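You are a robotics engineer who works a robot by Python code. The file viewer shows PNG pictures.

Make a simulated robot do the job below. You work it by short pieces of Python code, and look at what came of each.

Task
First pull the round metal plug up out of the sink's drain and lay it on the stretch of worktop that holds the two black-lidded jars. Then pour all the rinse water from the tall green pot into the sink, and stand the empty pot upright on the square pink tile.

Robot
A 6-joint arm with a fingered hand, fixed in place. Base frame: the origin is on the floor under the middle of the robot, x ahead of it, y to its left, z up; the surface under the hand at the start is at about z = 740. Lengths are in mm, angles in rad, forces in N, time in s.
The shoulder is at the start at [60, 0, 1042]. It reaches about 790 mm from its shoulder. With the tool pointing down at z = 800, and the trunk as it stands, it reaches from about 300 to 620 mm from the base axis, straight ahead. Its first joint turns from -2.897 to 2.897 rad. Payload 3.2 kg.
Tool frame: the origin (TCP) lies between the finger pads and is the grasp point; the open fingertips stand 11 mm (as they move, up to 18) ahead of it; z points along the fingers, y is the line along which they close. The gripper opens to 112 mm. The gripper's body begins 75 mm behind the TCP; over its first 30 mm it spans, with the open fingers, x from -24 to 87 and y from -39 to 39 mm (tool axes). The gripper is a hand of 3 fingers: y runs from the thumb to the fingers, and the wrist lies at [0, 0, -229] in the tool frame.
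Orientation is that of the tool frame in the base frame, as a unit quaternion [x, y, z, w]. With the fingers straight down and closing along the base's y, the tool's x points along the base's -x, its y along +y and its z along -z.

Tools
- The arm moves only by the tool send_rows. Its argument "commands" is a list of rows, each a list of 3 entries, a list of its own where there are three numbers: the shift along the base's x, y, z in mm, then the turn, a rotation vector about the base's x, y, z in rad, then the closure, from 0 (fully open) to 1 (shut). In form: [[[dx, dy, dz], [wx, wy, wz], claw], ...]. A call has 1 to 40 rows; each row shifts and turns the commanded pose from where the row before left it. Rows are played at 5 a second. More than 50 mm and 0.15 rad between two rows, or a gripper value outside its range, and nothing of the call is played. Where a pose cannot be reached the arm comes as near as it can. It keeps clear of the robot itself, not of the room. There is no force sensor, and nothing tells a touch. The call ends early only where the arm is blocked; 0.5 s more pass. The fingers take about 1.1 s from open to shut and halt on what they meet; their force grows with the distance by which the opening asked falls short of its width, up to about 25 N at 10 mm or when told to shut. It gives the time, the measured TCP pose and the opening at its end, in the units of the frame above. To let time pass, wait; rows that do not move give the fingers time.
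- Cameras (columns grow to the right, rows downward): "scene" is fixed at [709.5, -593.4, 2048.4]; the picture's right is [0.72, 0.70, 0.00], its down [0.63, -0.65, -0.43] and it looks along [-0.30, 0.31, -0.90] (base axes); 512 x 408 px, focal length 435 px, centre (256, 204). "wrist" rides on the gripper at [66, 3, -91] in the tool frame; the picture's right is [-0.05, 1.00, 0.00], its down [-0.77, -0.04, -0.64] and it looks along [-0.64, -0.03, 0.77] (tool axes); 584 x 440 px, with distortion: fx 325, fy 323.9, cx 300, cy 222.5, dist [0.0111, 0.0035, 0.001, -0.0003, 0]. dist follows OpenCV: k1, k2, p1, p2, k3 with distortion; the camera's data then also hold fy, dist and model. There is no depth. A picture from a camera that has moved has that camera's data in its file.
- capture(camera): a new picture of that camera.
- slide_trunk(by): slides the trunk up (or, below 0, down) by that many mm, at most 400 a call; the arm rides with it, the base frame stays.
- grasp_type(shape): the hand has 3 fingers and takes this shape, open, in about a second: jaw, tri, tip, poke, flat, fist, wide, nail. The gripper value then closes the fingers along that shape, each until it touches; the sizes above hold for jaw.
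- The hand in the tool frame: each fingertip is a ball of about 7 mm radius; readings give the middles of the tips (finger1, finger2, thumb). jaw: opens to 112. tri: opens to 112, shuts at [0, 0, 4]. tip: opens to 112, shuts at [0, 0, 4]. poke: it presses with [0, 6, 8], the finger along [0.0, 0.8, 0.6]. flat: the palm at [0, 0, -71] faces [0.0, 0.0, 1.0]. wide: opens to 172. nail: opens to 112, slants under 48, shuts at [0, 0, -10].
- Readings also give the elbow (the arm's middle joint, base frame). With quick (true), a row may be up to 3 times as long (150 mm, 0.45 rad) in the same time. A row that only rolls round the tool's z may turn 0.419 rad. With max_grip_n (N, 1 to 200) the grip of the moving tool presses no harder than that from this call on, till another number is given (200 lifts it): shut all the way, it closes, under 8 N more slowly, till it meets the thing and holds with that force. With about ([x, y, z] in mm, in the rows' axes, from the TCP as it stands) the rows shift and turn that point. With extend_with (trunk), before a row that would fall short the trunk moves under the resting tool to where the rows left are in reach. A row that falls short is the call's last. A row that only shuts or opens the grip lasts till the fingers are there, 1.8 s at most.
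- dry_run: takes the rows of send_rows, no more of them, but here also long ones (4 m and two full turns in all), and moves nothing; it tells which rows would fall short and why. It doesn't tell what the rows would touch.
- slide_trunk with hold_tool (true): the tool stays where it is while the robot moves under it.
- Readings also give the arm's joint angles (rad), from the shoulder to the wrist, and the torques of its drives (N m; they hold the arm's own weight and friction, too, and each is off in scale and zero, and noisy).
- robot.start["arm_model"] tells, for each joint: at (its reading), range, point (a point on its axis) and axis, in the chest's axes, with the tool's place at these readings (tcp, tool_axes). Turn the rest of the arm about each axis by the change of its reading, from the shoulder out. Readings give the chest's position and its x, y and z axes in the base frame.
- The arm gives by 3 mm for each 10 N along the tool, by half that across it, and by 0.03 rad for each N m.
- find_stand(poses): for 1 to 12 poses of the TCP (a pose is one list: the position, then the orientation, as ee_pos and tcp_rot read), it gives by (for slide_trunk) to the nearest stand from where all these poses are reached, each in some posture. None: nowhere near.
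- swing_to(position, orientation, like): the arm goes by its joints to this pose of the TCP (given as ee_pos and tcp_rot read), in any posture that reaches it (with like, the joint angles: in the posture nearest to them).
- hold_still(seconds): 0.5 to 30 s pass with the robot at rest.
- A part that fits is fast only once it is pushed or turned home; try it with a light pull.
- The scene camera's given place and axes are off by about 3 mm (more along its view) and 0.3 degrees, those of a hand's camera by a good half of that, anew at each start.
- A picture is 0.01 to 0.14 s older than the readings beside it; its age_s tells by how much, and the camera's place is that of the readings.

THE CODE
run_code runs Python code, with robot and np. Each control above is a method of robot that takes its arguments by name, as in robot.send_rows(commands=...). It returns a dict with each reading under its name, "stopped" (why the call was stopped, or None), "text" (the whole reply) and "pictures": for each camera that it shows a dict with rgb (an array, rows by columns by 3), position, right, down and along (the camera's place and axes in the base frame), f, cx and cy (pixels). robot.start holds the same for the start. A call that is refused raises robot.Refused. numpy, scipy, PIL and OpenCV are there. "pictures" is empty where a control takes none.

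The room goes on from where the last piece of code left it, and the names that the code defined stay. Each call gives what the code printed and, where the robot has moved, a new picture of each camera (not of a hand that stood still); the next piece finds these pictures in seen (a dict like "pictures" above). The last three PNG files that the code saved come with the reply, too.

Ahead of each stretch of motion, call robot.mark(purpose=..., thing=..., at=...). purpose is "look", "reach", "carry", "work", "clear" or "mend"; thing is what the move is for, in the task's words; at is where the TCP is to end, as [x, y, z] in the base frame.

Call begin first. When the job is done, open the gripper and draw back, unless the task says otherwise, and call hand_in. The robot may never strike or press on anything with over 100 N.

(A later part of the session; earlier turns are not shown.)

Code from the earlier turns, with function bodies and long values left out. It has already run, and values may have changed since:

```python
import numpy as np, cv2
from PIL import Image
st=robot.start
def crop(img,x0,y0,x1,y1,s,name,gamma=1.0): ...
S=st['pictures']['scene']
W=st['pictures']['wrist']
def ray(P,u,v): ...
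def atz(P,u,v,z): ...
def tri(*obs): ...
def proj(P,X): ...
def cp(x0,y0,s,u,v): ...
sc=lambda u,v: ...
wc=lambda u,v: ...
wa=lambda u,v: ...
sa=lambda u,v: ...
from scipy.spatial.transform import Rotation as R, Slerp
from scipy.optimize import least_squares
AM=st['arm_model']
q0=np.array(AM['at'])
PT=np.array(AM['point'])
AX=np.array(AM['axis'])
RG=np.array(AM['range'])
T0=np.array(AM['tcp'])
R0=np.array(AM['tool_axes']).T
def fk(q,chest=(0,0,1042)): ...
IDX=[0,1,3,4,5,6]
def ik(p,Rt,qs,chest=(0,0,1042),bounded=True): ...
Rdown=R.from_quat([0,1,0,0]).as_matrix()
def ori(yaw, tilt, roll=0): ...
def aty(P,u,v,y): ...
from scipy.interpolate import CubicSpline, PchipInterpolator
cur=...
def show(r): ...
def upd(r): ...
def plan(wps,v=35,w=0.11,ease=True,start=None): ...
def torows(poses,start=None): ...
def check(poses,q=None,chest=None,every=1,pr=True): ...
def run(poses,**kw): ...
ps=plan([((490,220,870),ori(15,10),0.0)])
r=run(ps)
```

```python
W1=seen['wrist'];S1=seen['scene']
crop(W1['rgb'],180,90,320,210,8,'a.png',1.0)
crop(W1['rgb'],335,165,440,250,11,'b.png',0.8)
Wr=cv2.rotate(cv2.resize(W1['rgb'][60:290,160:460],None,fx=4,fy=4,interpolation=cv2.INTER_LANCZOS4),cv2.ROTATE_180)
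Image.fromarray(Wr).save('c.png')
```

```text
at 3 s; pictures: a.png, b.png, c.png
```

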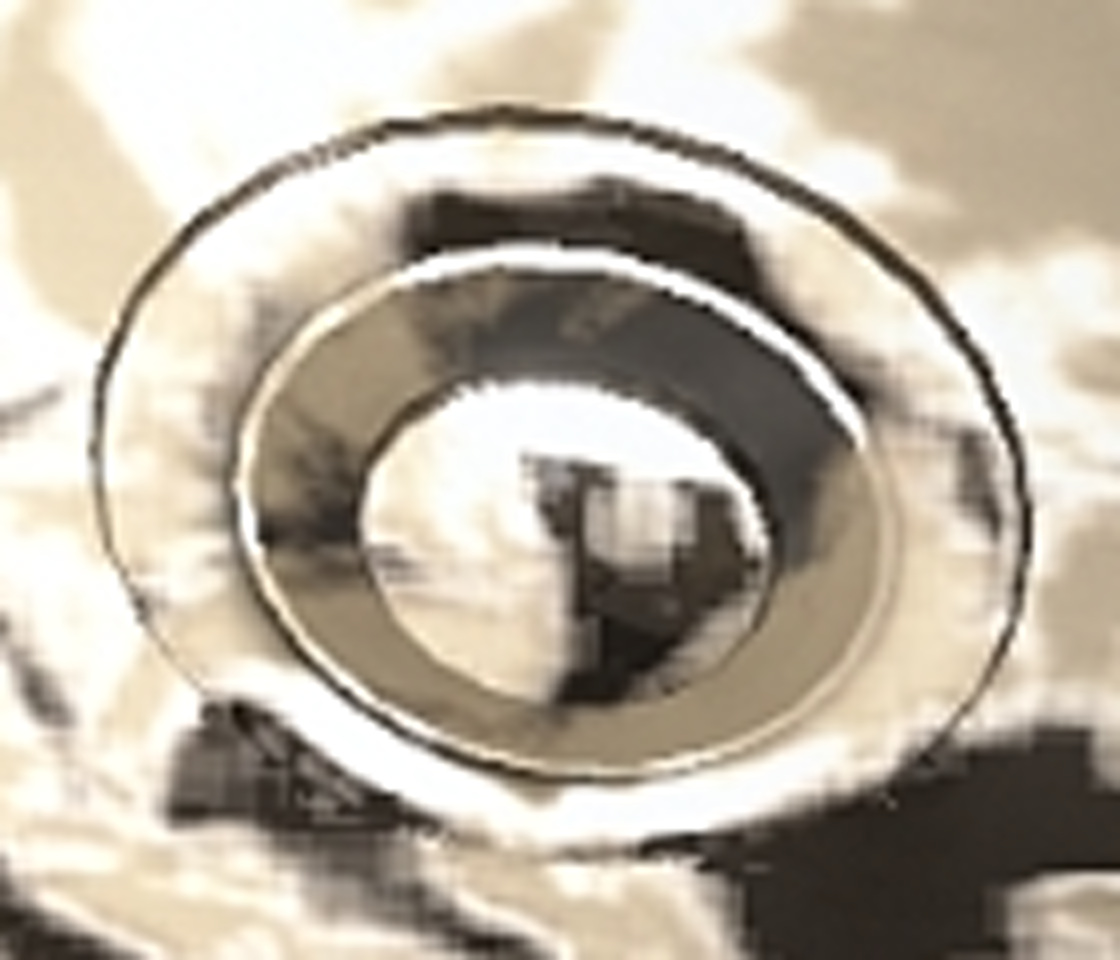

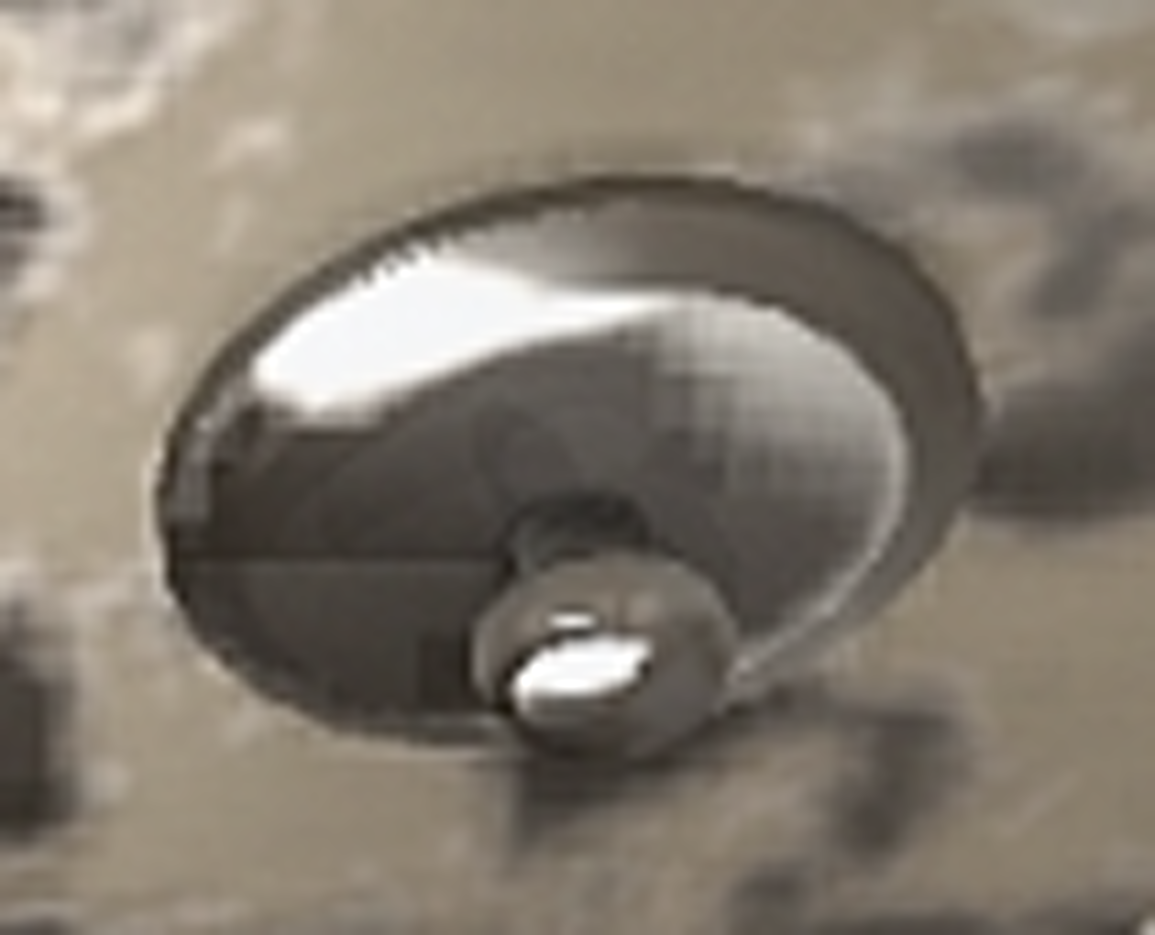

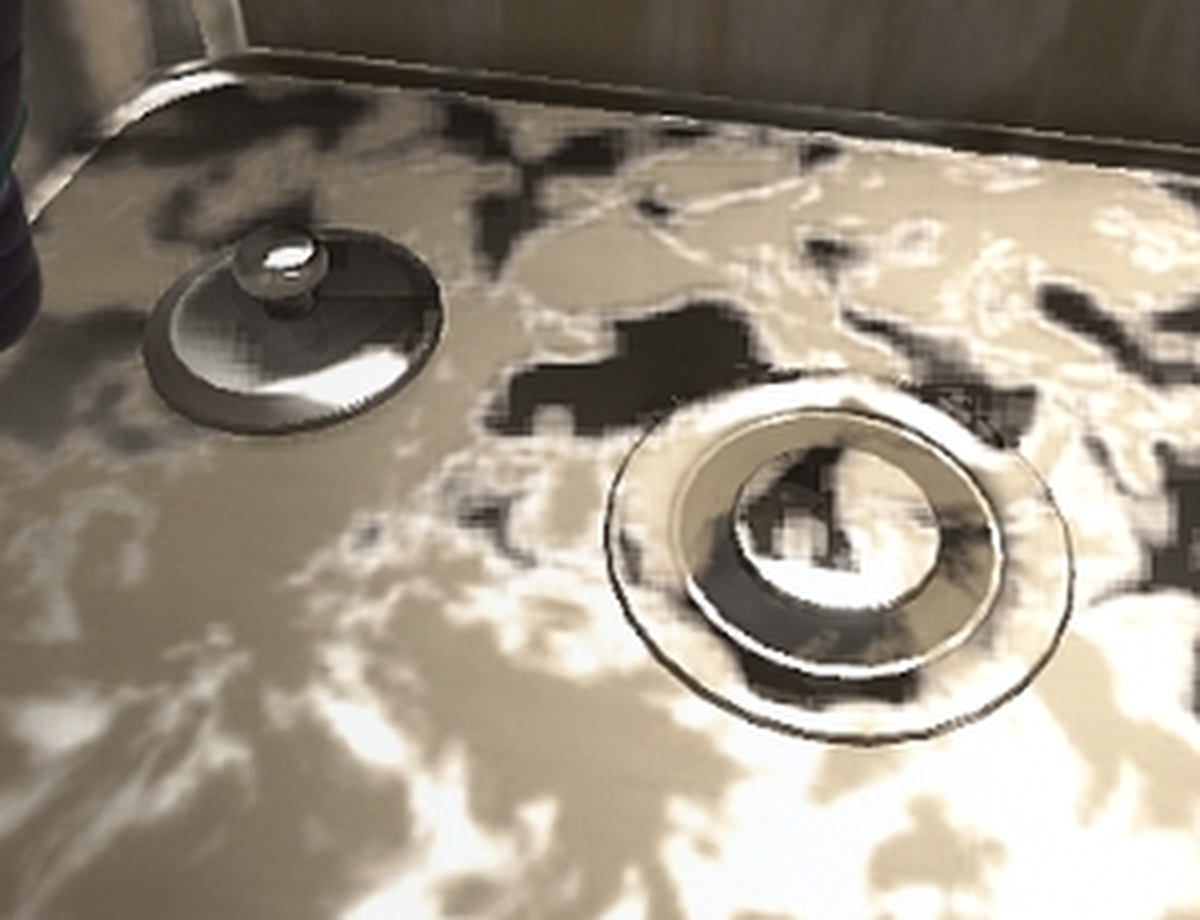

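```python
def fitcircle(obs,x0):
    # obs: list of (P,[(u,v),...]); horizontal circle cx,cy,z,r
    def f(x):
        out=[]
        for P,pts in obs:
            for u,v in pts:
                X=atz(P,u,v,x[2]);out.append(np.hypot(X[0]-x[0],X[1]-x[1])-x[3])
        return out
    s=least_squares(f,x0);return s.x.round(1),round(float(np.sqrt(np.mean(np.square(s.fun)))),2)
A=lambda L:[cp(180,90,8,*p) for p in L]
B=lambda L:[cp(335,165,11,*p) for p in L]
C=lambda L:[cp(270,110,9,*p) for p in L]
print('flange',fitcircle([(W1,A([(95,440),(140,285),(300,160),(510,112),(750,165),(940,305),(1027,520),(960,720),(600,855),(160,635)])),(W,C([(113,420),(160,305),(335,227),(490,285),(556,420)]))],[572,198,740,45]))
print('caprim',fitcircle([(W1,A([(237,490),(300,335),(540,250),(780,335),(898,530),(830,700),(600,778),(340,690)])),(W,C([(175,440),(240,315),(340,285),(450,330),(335,580),(220,540)]))],[572,198,740,32]))
print('captop',fitcircle([(W1,A([(360,520),(420,405),(540,380),(700,430),(773,560),(720,665),(590,706),(430,655)])),(W,C([(233,440),(270,372),(335,350),(405,378),(435,440),(335,530),(260,505)]))],[572,198,740,20]))
print('disc',fitcircle([(W1,B([(157,510),(250,355),(430,225),(660,175),(880,250),(985,410),(930,570),(420,745),(230,665)])),(W,C([(793,565),(850,455),(975,408),(1085,450),(1120,530),(1070,635),(940,690),(830,650)]))],[604,326,740,34]))
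print('knob',tri((W1,*B([(606,655)])[0]),(W,*C([(968,603)])[0])))
print('stem base',tri((W1,*B([(578,545)])[0]),(W,*C([(963,575)])[0])))
print({k:v for k,v in W1.items() if k!='rgb'})
```

```text
flange (array([575.7, 200.8, 740.4,  45.2]), 0.33)
caprim (array([576.9, 200.9, 739.4,  32.9]), 0.41)
captop (array([576.6, 200.7, 741.7,  20.4]), 0.24)
disc (array([606.4, 328.3, 745.5,  33.8]), 0.73)
knob (array([607.5, 328.3, 762.8]), [0.1, 0.1])
stem base (array([609.9, 330. , 748.2]), [0.2, 0.2])
{'position': array([409.1, 203.1, 947.5]), 'right': array([-0.2092,  0.9778,  0.007 ]), 'down': array([0.6354, 0.1304, 0.761 ]), 'along': array([ 0.7433,  0.1637, -0.6487]), 'f': 325.0, 'cx': 300.0, 'cy': 222.5, 'fy': 323.9, 'dist': array([ 0.0111,  0.0035,  0.001 , -0.0003,  0.    ]), 'model': 'radial', 'age_s': 0.11}
at 3 s; pictures: none, as the robot has not moved
```

```python
K=np.array([607.5,328.3,763.0])
Rg=ori(31,25)
pre=K-Rg[:,2]*42
ps=plan([(pre,Rg,0.6)],v=28)
check(ps,every=2)
print(robot.dry_run(commands=torows(ps+[(K,Rg,0.6)]))['text'])
robot.mark(purpose='reach',thing='round metal plug',at=K.tolist())
r=run(ps);show(r)
W2=seen['wrist'] if False else None
```

```text
0 [496. 226. 866.] [-0.5   0.76  1.52 -0.27  0.79 -1.51] dq 0.03 e 0.0 elb [ 260.  108. 1234.] wr [ 455.  213. 1091.]
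2 [525. 254. 847.] [-0.51  0.87  1.39 -0.24  0.72 -1.56] dq 0.07 e 0.0 elb [ 275.  121. 1208.] wr [ 470.  231. 1067.]
4 [558. 286. 824.] [-0.53  1.01  1.21 -0.21  0.66 -1.63] dq 0.09 e 0.0 elb [ 291.  135. 1171.] wr [ 488.  250. 1039.]
6 [587. 314. 805.] [-0.54  1.16  1.01 -0.17  0.65 -1.72] dq 0.1 e 0.0 elb [ 303.  145. 1131.] wr [ 506.  266. 1014.]
7 [592. 319. 801.] [-0.54  1.19  0.96 -0.17  0.65 -1.74] dq 0.05 e 0.0 elb [ 306.  147. 1122.] wr [ 509.  269. 1008.]
every row is in reach
fingertips at the last pose, as now bent (base frame): [[569.0, 378.0, 755.0], [584.0, 387.0, 763.0], [641.0, 275.0, 760.0]]
err [-1.  -1.   0.1] [-0.     0.001  0.002]
time 5.0
stopped None
ee_pos [591.3, 318.2, 801.2]
tcp_rot [-0.262, 0.941, 0.058, 0.208]
finger_gap 46.8
fingertips [[9.5, 29.4, 4.0], [-10.1, 30.0, 3.8], [-0.3, -30.5, 4.1]]
joint angles [-0.539, 1.173, 0.0, 0.984, -0.157, 0.639, -1.742]
joint torques [0.17, -14.33, -0.13, -4.07, -0.05, -0.18, 0.17]
chest position [-0.7, -0.2, 1042.9]
at 5 s; pictures: scene, wrist
```

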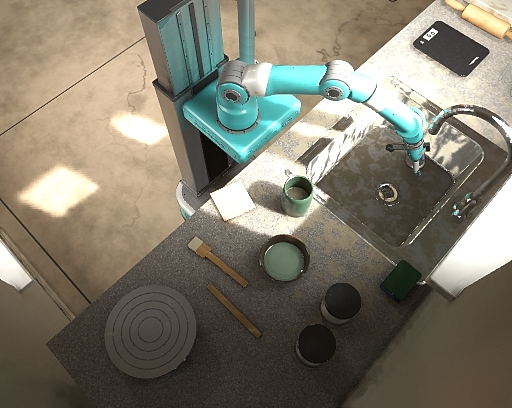

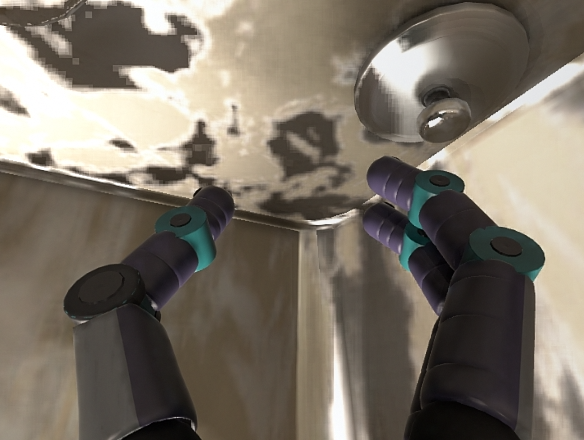

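```python
W2=seen['wrist'];S2=seen['scene']
print({k:v for k,v in W2.items() if k!='rgb'})
print(proj(W2,K),proj(W2,[576,200.8,740]))
n=robot.capture(camera='wrist');W2b=n['pictures']['wrist']
print({k:v for k,v in W2b.items() if k!='rgb'})
crop(W2b['rgb'],0,0,584,440,2,'a.png',0.9)
crop(S2['rgb'],360,110,470,220,9,'b.png',0.8)
print(tri((W1,*B([(606,655)])[0]),(W,*C([(968,603)])[0]),(W2,445,120)))
print(tri((W1,*B([(606,655)])[0]),(W2,445,120)))
```

```text
{'position': array([504.1, 270.4, 855.7]), 'right': array([-0.4798,  0.8771,  0.0217]), 'down': array([0.3912, 0.1917, 0.9001]), 'along': array([ 0.7854,  0.4404, -0.4351]), 'f': 325.0, 'cx': 300.0, 'cy': 222.5, 'fy': 323.9, 'dist': array([ 0.0111,  0.0035,  0.001 , -0.0003,  0.    ]), 'model': 'radial', 'age_s': 0.092}
[[298.14123782 152.26297551]] [[-145.64680722 -180.98997605]]
{'position': array([504.1, 270.4, 855.7]), 'right': array([-0.4798,  0.8771,  0.0217]), 'down': array([0.3912, 0.1917, 0.9001]), 'along': array([ 0.7854,  0.4404, -0.4351]), 'f': 325.0, 'cx': 300.0, 'cy': 222.5, 'fy': 323.9, 'dist': array([ 0.0111,  0.0035,  0.001 , -0.0003,  0.    ]), 'model': 'radial', 'age_s': 0.092}
(array([544.1, 302.3, 826.5]), [14.4, 21.3, 19.8])
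(array([497.4, 258.9, 865.8]), [0.4, 0.4])
at 5 s; pictures: a.png, b.png
```

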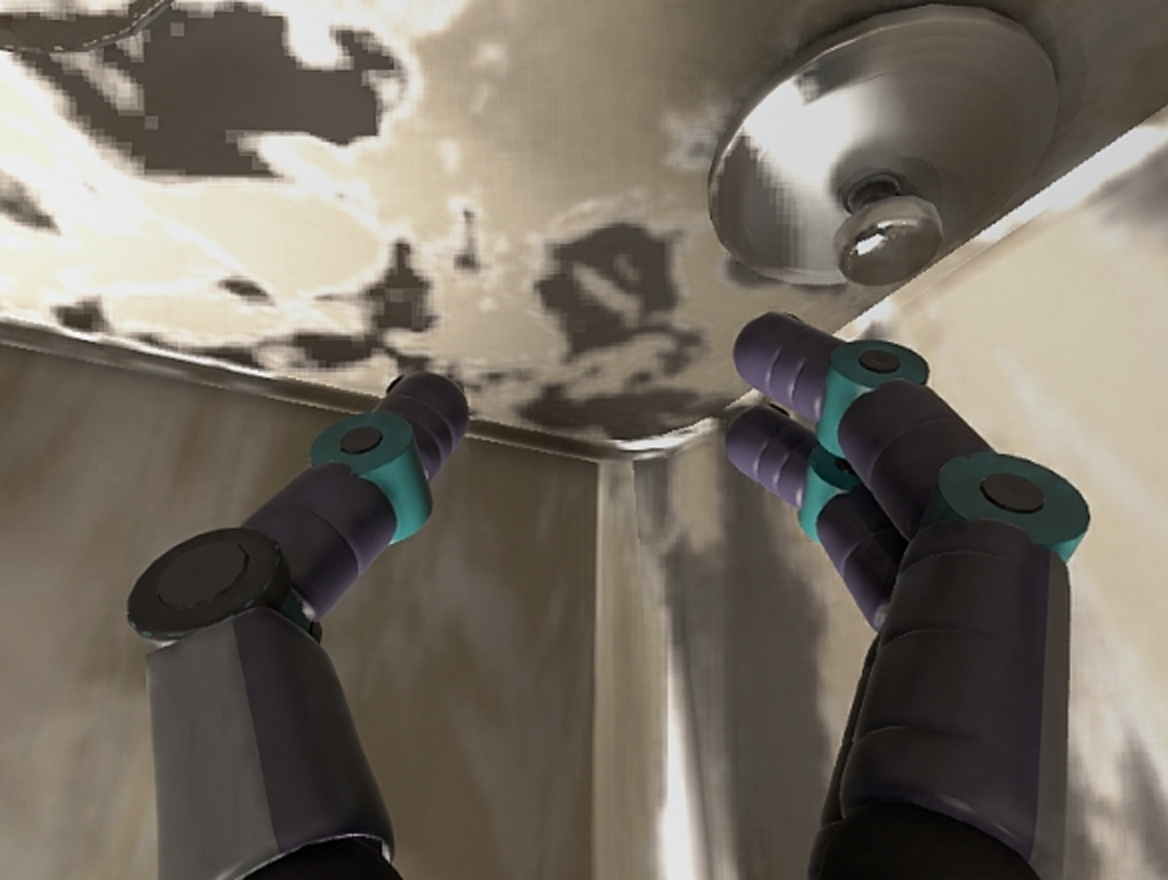

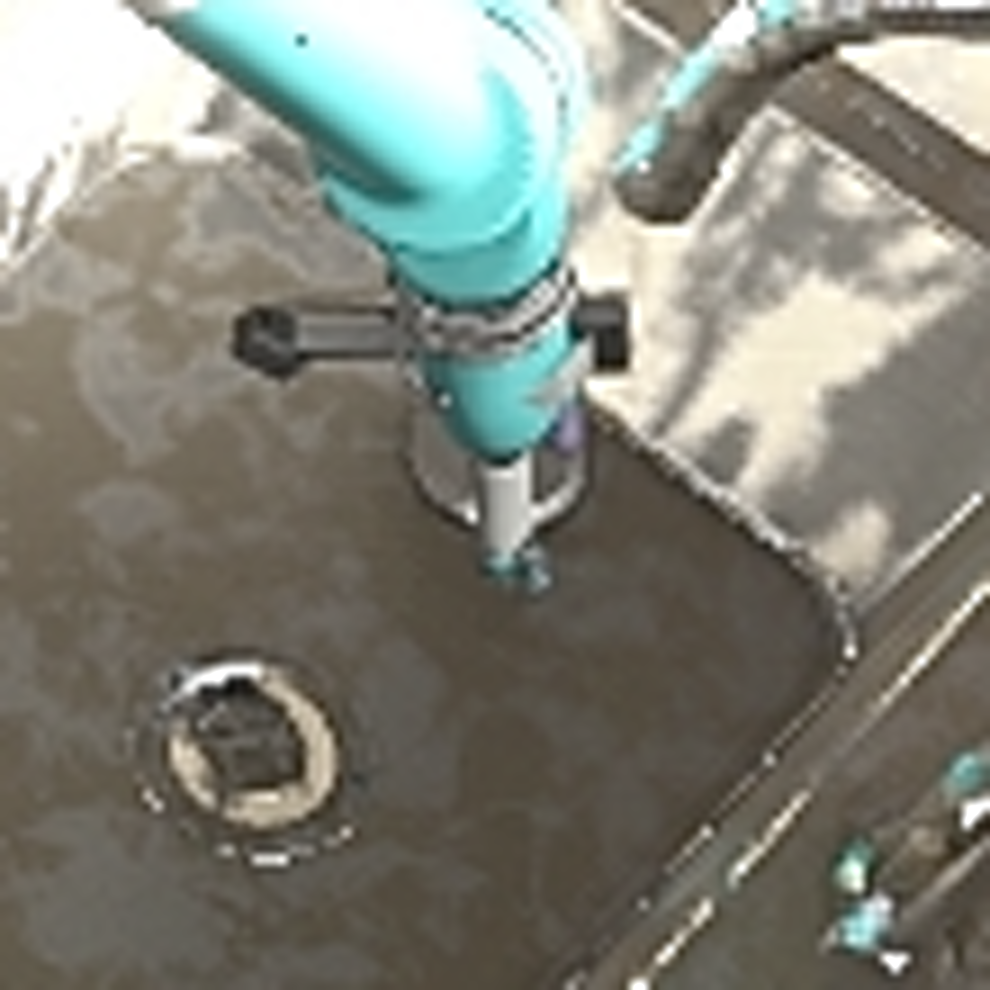

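```python
D=lambda L:[cp(0,0,2,*p) for p in L]
print('knob at 763',atz(W2b,444.5,120,763))
print('disc scene',atz(S2,*cp(360,110,9,498,448),743), 'before',atz(*sc(550,597),743))
pts=D([(708,195),(745,115),(830,42),(940,5),(1030,30),(1058,85),(1040,150),(820,284),(745,262)])
print(fitcircle([(W2b,pts),(S2,[cp(360,110,9,*p) for p in [(410,450),(430,500),(470,528),(545,525),(587,470)]])],[570,370,743,33]))
S2b=robot.capture(camera='scene')['pictures']['scene']
im=np.hstack([cv2.resize(x['rgb'][140:215,370:445],None,fx=6,fy=6,interpolation=cv2.INTER_CUBIC) for x in (S,S1,S2b)])
Image.fromarray(im).save('a.png')
crop(W2b['rgb'],340,0,550,160,6,'b.png',0.8)
```

```text
knob at 763 [562.74148555 370.80850968 763.        ]
disc scene [558.15671378 361.60897472 743.        ] before [602.21912977 318.15581909 743.        ]
(array([560.6, 361.6, 748.8,  34.1]), 4.9)
at 5 s; pictures: a.png, b.png
```

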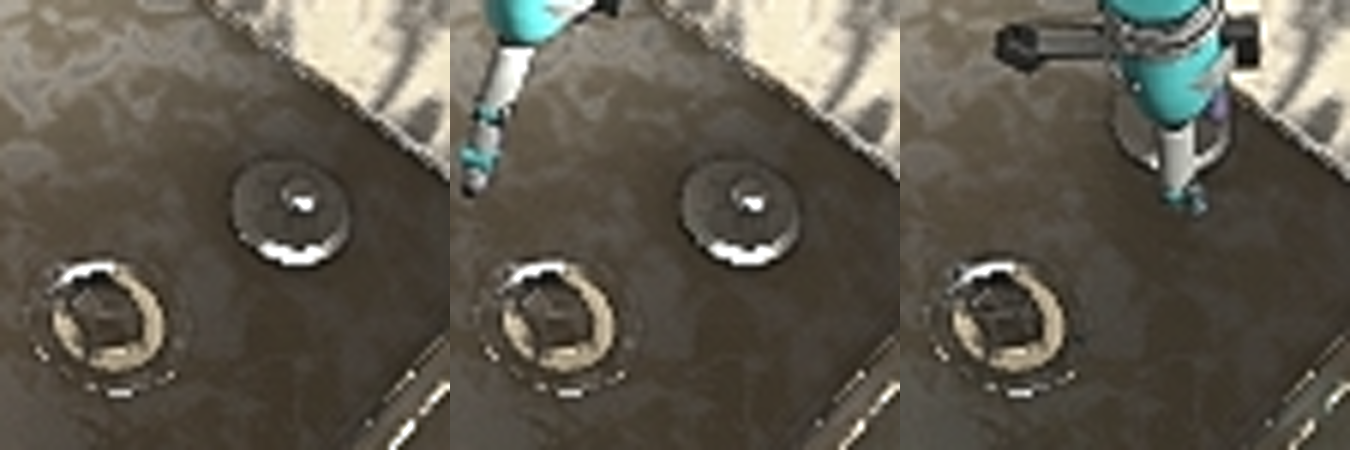

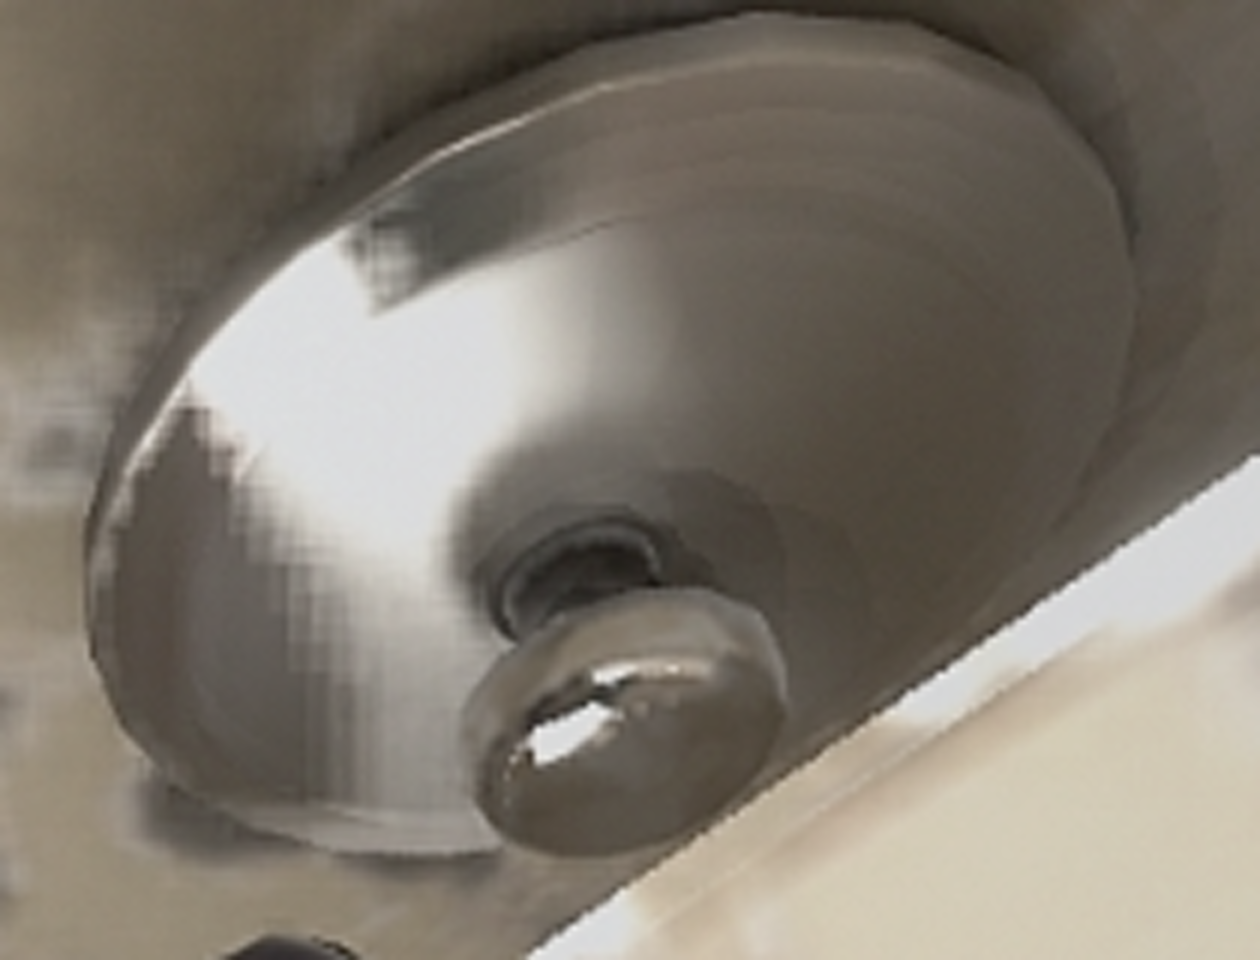

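```python
E=lambda L:[cp(340,0,6,*p) for p in L]
# bottom edge of the skirt (near side), on the floor
low=E([(88,540),(130,410),(230,280),(370,155),(590,42),(760,12),(920,22),(1030,75)])
def fit_r(P,pts,z,x0):
    X=np.array([atz(P,u,v,z) for u,v in pts])
    s=least_squares(lambda x:np.hypot(X[:,0]-x[0],X[:,1]-x[1])-x[2],x0);return s.x.round(1),np.abs(s.fun).max().round(2)
top=E([(98,600),(130,470),(205,345),(300,255),(440,158),(620,85),(790,58),(960,72),(1135,300),(1100,430),(430,828),(250,808),(130,735)])
for z in (742,744,746): print(z,fit_r(W2b,top,z,[560,370,33]))
for z in (740,742): print('low',z,fit_r(W2b,low,z,[560,370,33]))
# knob as ellipsoid
kn=E([(463,750),(500,665),(590,605),(690,587),(760,620),(788,700),(765,770),(690,832),(590,858),(505,830)])
def ellres(P,pts,c,a,b):
    out=[]
    for u,v in pts:
        o,d=ray(P,u,v);s=np.array([a,a,b]);o2=(o-c)/s;d2=d/s;d2/=np.linalg.norm(d2)
        out.append((np.linalg.norm(o2-(o2@d2)*d2)-1)*a)
    return out
kn1=B([(472,660),(510,590),(610,550),(700,580),(740,650),(710,725),(600,760),(510,730)])
def f(x): return ellres(W2b,kn,np.array([x[0],x[1],x[2]]),x[3],x[4])+ellres(W1,kn1,np.array([x[5],x[6],x[2]]),x[3],x[4])+ellres(W,C([(968+45*np.cos(t),603+42*np.sin(t)) for t in np.arange(0,6.2,.8)]),np.array([x[5],x[6],x[2]]),x[3],x[4])
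s=least_squares(f,[562,370,763,10,7,607,328]);print(s.x.round(1),np.abs(s.fun).max())
for z in (740,746,752):
    print('wall line',z,[atz(W2b,*p,z).round(1).tolist() for p in E([(530,958),(900,700),(1255,460)])], atz(W,*cp(0,0,2.2,965,220),z).round(1))
def intool(P,u,v,xt):
    o,d=ray(P,u,v);Rt=cur['mR'];o=Rt.T@(o-cur['mp']);d=Rt.T@d;return (o+d*(xt-o[0])/d[0]).round(1)
for n,p in dict(dip=(440,181),pip=(506,246),pipout=(544,258),dipout=(464,186),base=(535,400)).items(): print(n,intool(W2b,*p,18))
for n,p in dict(dip=(181,220),pip=(102,287),pipout=(64,305),base=(82,430)).items(): print('th',n,intool(W2b,*p,9))
```

```text
742 (array([564.6, 373.8,  33.8]), np.float64(1.48))
744 (array([563.6, 372. ,  33.3]), np.float64(1.45))
746 (array([562.5, 370.2,  32.7]), np.float64(1.42))
low 740 (array([564.5, 373.5,  34.6]), np.float64(0.4))
low 742 (array([563.5, 371.8,  34. ]), np.float64(0.39))
[562.8 370.3 763.7   9.5   7.7 606.9 328. ] 1.0105006577733155
wall line 740 [[604.3, 414.6, 740.0], [565.3, 414.0, 740.0], [538.8, 414.3, 740.0]] [480.3 417.2 740. ]
wall line 746 [[599.1, 407.1, 746.0], [562.2, 406.6, 746.0], [537.0, 406.9, 746.0]] [478.2 414.7 746. ]
wall line 752 [[593.9, 399.6, 752.0], [559.0, 399.2, 752.0], [535.2, 399.4, 752.0]] [476.  412.3 752. ]
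dip [ 18.   40.1 -15.6]
pip [ 18.   45.1 -41.6]
pipout [ 18.   50.6 -45.3]
dipout [ 18.   45.4 -18.5]
base [ 18.   34.2 -71.8]
th dip [  9.  -33.4 -16.9]
th pip [  9.  -45.1 -41.4]
th pipout [  9.  -51.4 -46.2]
th base [  9.  -33.9 -71.3]
at 5 s; pictures: none, as the robot has not moved
```

```python
K=np.array([563.2,371.2,763.0])
Rg=ori(42,24)
pre=K-Rg[:,2]*35
ps=plan([(pre,Rg,0.66)],v=20)
check(ps+[(K,Rg,.66)],every=2)
robot.mark(purpose='reach',thing='round metal plug',at=K.tolist())
r=run(ps);show(r)
```

```text
0 [588. 324. 800.] [-0.55  1.19  0.97 -0.15  0.65 -1.76] dq 0.02 e 0.0 elb [ 304.  149. 1123.] wr [ 506.  273. 1008.]
2 [566. 347. 797.] [-0.59  1.18  1.   -0.1   0.63 -1.86] dq 0.06 e 0.0 elb [ 297.  159. 1125.] wr [ 492.  289. 1005.]
4 [553. 362. 795.] [-0.62  1.17  1.01 -0.07  0.63 -1.92] dq 0.02 e 0.0 elb [ 293.  165. 1126.] wr [ 483.  299. 1004.]
5 [563. 371. 763.] [-0.62  1.32  0.82 -0.09  0.68 -1.92] dq 0.19 e 0.0 elb [ 300.  171. 1083.] wr [494. 309. 972.]
err [-2.  -0.8  0.6] [-0.003 -0.001  0.002]
time 6.6
stopped None
ee_pos [550.6, 360.9, 795.6]
tcp_rot [-0.352, 0.913, 0.073, 0.194]
finger_gap 38.4
fingertips [[10.3, 25.1, 4.1], [-10.0, 24.4, 3.8], [0.6, -26.6, 2.7]]
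joint angles [-0.618, 1.162, 0.0, 1.026, -0.077, 0.627, -1.911]
joint torques [0.15, -13.28, -0.06, -4.32, -0.05, -0.05, 0.09]
chest position [-0.7, -0.2, 1042.9]
at 7 s; pictures: scene, wrist
```

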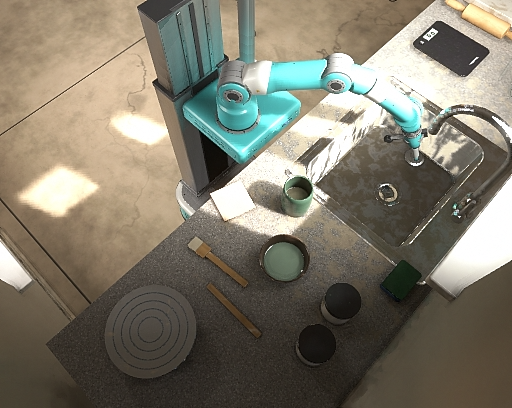

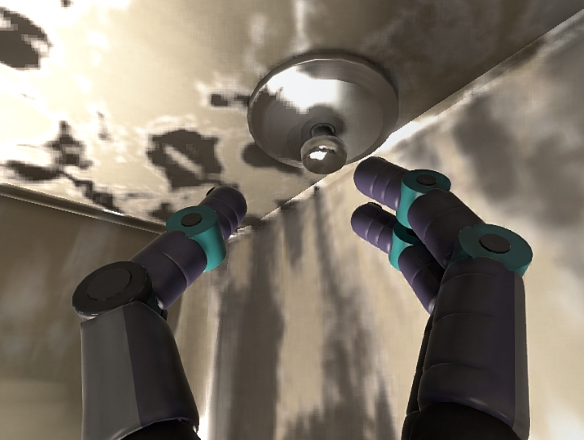

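```python
W3=seen['wrist'];S3=seen['scene']
print(proj(W3,K))
crop(W3['rgb'],230,35,420,195,6,'a.png',0.8)
print(tri((W2b,444.3,120.4),(W3,323.5,154.5)), atz(W3,323.5,154.5,763))
tips=np.array(r['fingertips'])@cur['mR'].T+cur['mp']
print(proj(W3,tips))
```

```text
[[297.88033074 158.13778921]]
(array([585.8, 410. , 727.3]), [0.3, 0.3]) [554.48647264 378.1699899  763.        ]
[[373.77216974 169.51210208]
 [366.68795525 218.06864932]
 [223.05985981 201.88031885]]
at 7 s; pictures: a.png
```

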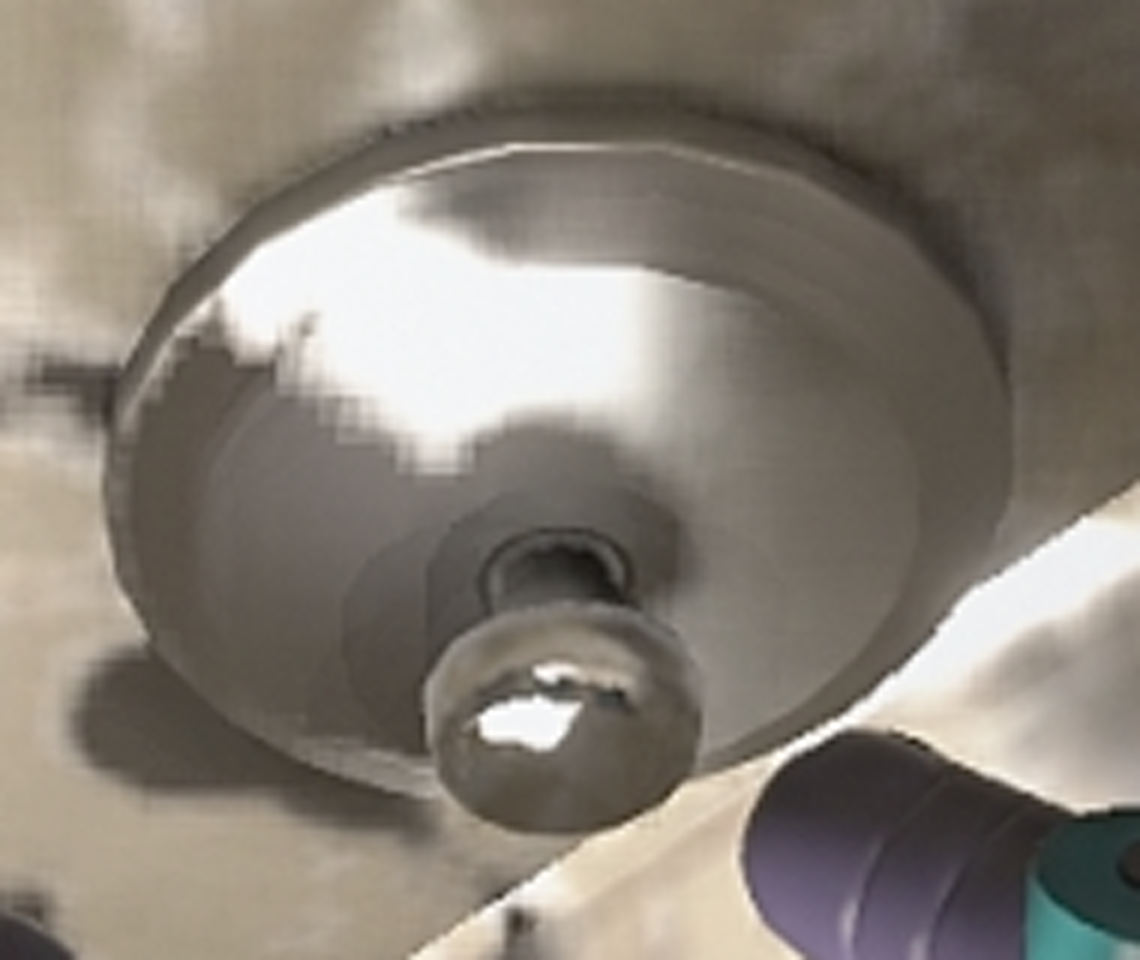

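```python
r=robot.hold_still(seconds=0.5);upd(r)
W4=robot.capture(camera='wrist')['pictures']['wrist']
crop(W4['rgb'],230,35,420,195,6,'a.png',0.8)
print(np.abs(W4['rgb'][40:190,240:410].astype(float)-W3['rgb'][40:190,240:410]).mean())
F=lambda L:[cp(230,35,6,*p) for p in L]
top3=F([(118,430),(160,345),(255,250),(390,183),(515,150),(665,150),(800,185),(1010,450),(990,540),(400,768),(250,720),(150,625)])
for z in (742,744,746): print(z,fit_r(W3,top3,z,[560,370,33]))
kn3=F([(425,715),(455,645),(560,602),(660,630),(703,715),(675,790),(570,835),(460,795)])
print(least_squares(lambda x:ellres(W3,kn3,np.array([x[0],x[1],763]),x[2],x[3]),[555,378,10,7]).x)
print('wall',[atz(W3,*p,740).round(1) for p in F([(410,958),(860,700),(1135,485)])])
```

```text
9.015908496732026
742 (array([556.9, 381.2,  33.6]), np.float64(1.4))
744 (array([555.4, 379.7,  33. ]), np.float64(1.37))
746 (array([553.9, 378.2,  32.4]), np.float64(1.34))
[554.73488219 378.71587427   9.8856427    6.92472654]
wall [array([615.2, 414.5, 740. ]), array([556.6, 418.1, 740. ]), array([526.8, 414.3, 740. ])]
at 7 s; pictures: scene, wrist, a.png
```

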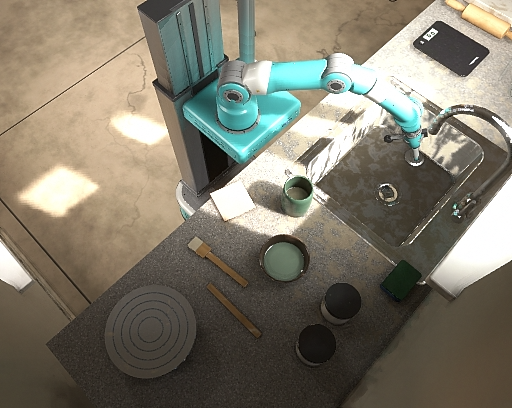

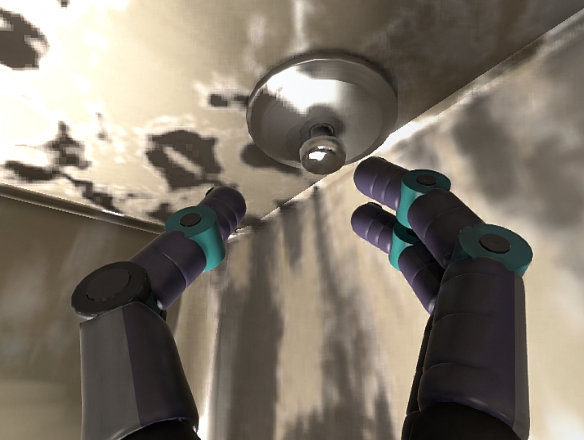

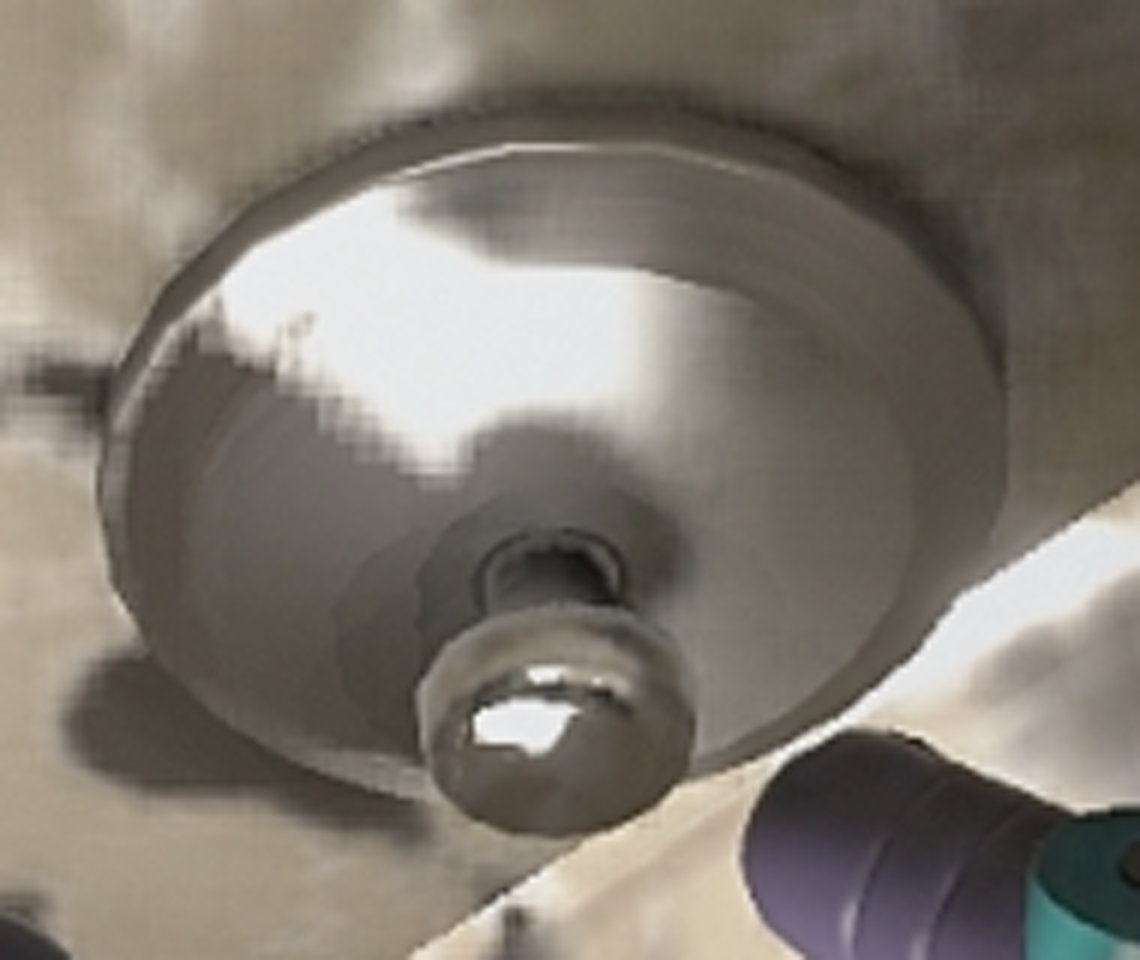

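```python
K=np.array([554.8,378.8,763.0])
Rg=ori(53,24)
G=K-Rg[:,2]*2+np.array([0.8,0.3,0])
ps=plan([(G-Rg[:,2]*22,Rg,0.68),(G,Rg,0.68)],v=11,w=0.09)
check(ps,every=2)
robot.mark(purpose='reach',thing='round metal plug',at=G.tolist())
r=run(ps+[(G,Rg,0.68)]);show(r)
```

```text
0 [552. 363. 794.] [-0.61  1.18  1.   -0.05  0.64 -1.96] dq 0.05 e 0.0 elb [ 293.  165. 1125.] wr [ 484.  299. 1003.]
2 [550. 369. 788.] [-0.6   1.21  0.95  0.03  0.68 -2.17] dq 0.12 e 0.0 elb [ 297.  164. 1115.] wr [491. 298. 997.]
4 [552. 376. 775.] [-0.6   1.27  0.87  0.04  0.71 -2.23] dq 0.04 e 0.0 elb [ 300.  166. 1097.] wr [496. 301. 984.]
6 [555. 378. 765.] [-0.61  1.32  0.8   0.03  0.73 -2.23] dq 0.02 e 0.0 elb [ 302.  168. 1083.] wr [499. 304. 974.]
err [-0.4  1.4  0.5] [-0.005  0.004  0.003]
time 8.9
stopped None
ee_pos [554.7, 379.9, 765.3]
tcp_rot [-0.438, 0.875, 0.092, 0.183]
finger_gap 36.6
fingertips [[9.2, 24.8, 4.1], [-10.6, 24.4, 4.2], [-0.7, -26.4, 3.6]]
joint angles [-0.609, 1.318, 0.0, 0.805, 0.024, 0.738, -2.231]
joint torques [0.09, -14.68, 0.12, -4.07, 0.03, -0.13, 0.14]
chest position [-0.6, -0.1, 1042.9]
at 9 s; pictures: scene, wrist
```

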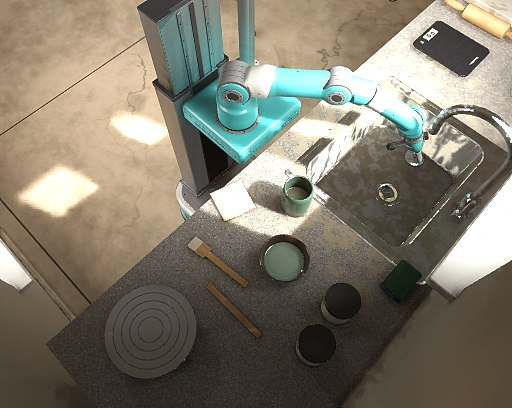

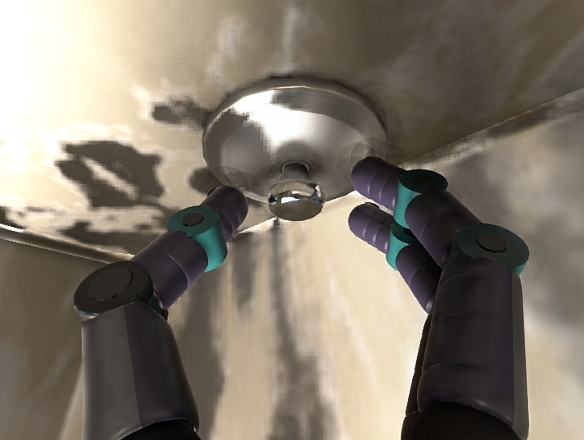

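```python
W5=seen['wrist']
print(tri((W4,322.5,154.8),(W5,295.5,199.5)),proj(W5,K))
r=run([(cur['p'],cur['R'],1.0)],max_grip_n=15);show(r)
```

```text
(array([554.9, 377.5, 763.4]), [0.5, 0.5]) [[299.21802286 199.04571692]]
err [-0.7  1.6  0.8] [-0.005 -0.     0.003]
time 10.4
stopped None
ee_pos [554.4, 380.1, 765.6]
tcp_rot [-0.438, 0.875, 0.091, 0.185]
finger_gap 13.3
fingertips [[10.4, 14.1, 3.5], [-10.0, 8.8, 5.2], [-0.8, -17.4, 3.8]]
joint angles [-0.607, 1.316, 0.0, 0.808, 0.024, 0.735, -2.231]
joint torques [0.19, -13.71, -0.12, -4.13, -0.03, 0.0, 0.08]
chest position [-0.7, -0.2, 1042.9]
at 10 s; pictures: scene, wrist
```

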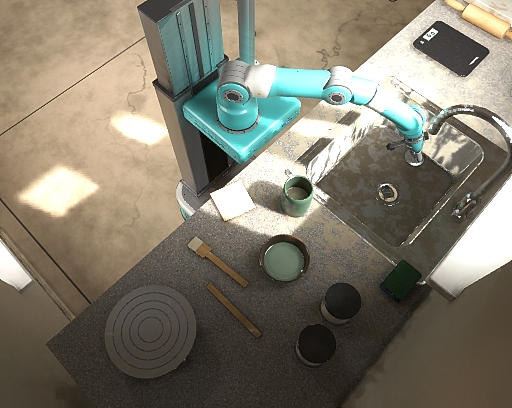

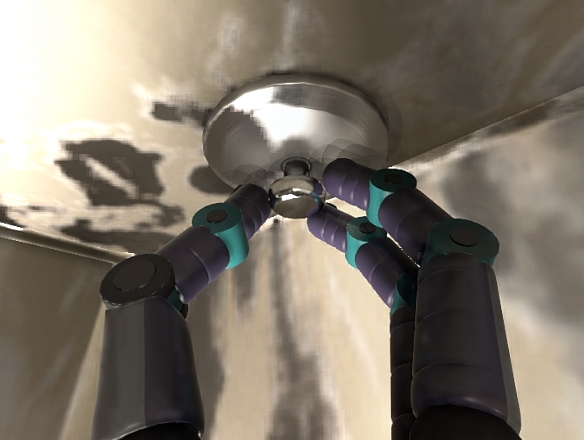

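```python
Gp=lambda L:[cp(270,160,18,*p) for p in L]
rim=Gp([(262,490),(300,385),(400,312),(520,280),(630,298),(730,385),(778,520),(745,635),(650,715),(540,737),(420,722),(310,630)])
for z in (1020,1035,1050,1065): print(z,fit_r(S,rim,z,[430,-200,40]))
print(atz(S,*Gp([(460,1035)])[0],920))
crop(W['rgb'],0,70,110,220,7,'a.png',0.8)
for p in [(0,195),(60,210),(110,250),(130,300),(110,345),(60,390),(0,430)]:
    print(p,[atz(*wa(*p),z).round().tolist() for z in (920,960,1000)])
```

```text
1020 (array([ 419.2, -129.5,   38.2]), np.float64(1.28))
1035 (array([ 423.4, -136.3,   37.7]), np.float64(1.26))
1050 (array([ 427.7, -143. ,   37.1]), np.float64(1.24))
1065 (array([ 431.9, -149.8,   36.5]), np.float64(1.22))
[ 446.17138592 -161.07737509  920.        ]
(0, 195) [[384.0, -115.0, 920.0], [373.0, -80.0, 960.0], [362.0, -44.0, 1000.0]]
(60, 210) [[392.0, -92.0, 920.0], [380.0, -59.0, 960.0], [368.0, -26.0, 1000.0]]
(110, 250) [[412.0, -79.0, 920.0], [398.0, -47.0, 960.0], [384.0, -15.0, 1000.0]]
(130, 300) [[438.0, -83.0, 920.0], [421.0, -51.0, 960.0], [404.0, -19.0, 1000.0]]
(110, 345) [[463.0, -107.0, 920.0], [443.0, -72.0, 960.0], [424.0, -37.0, 1000.0]]
(60, 390) [[490.0, -150.0, 920.0], [467.0, -110.0, 960.0], [444.0, -71.0, 1000.0]]
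(0, 430) [[515.0, -200.0, 920.0], [489.0, -155.0, 960.0], [464.0, -110.0, 1000.0]]
at 10 s; pictures: a.png
```

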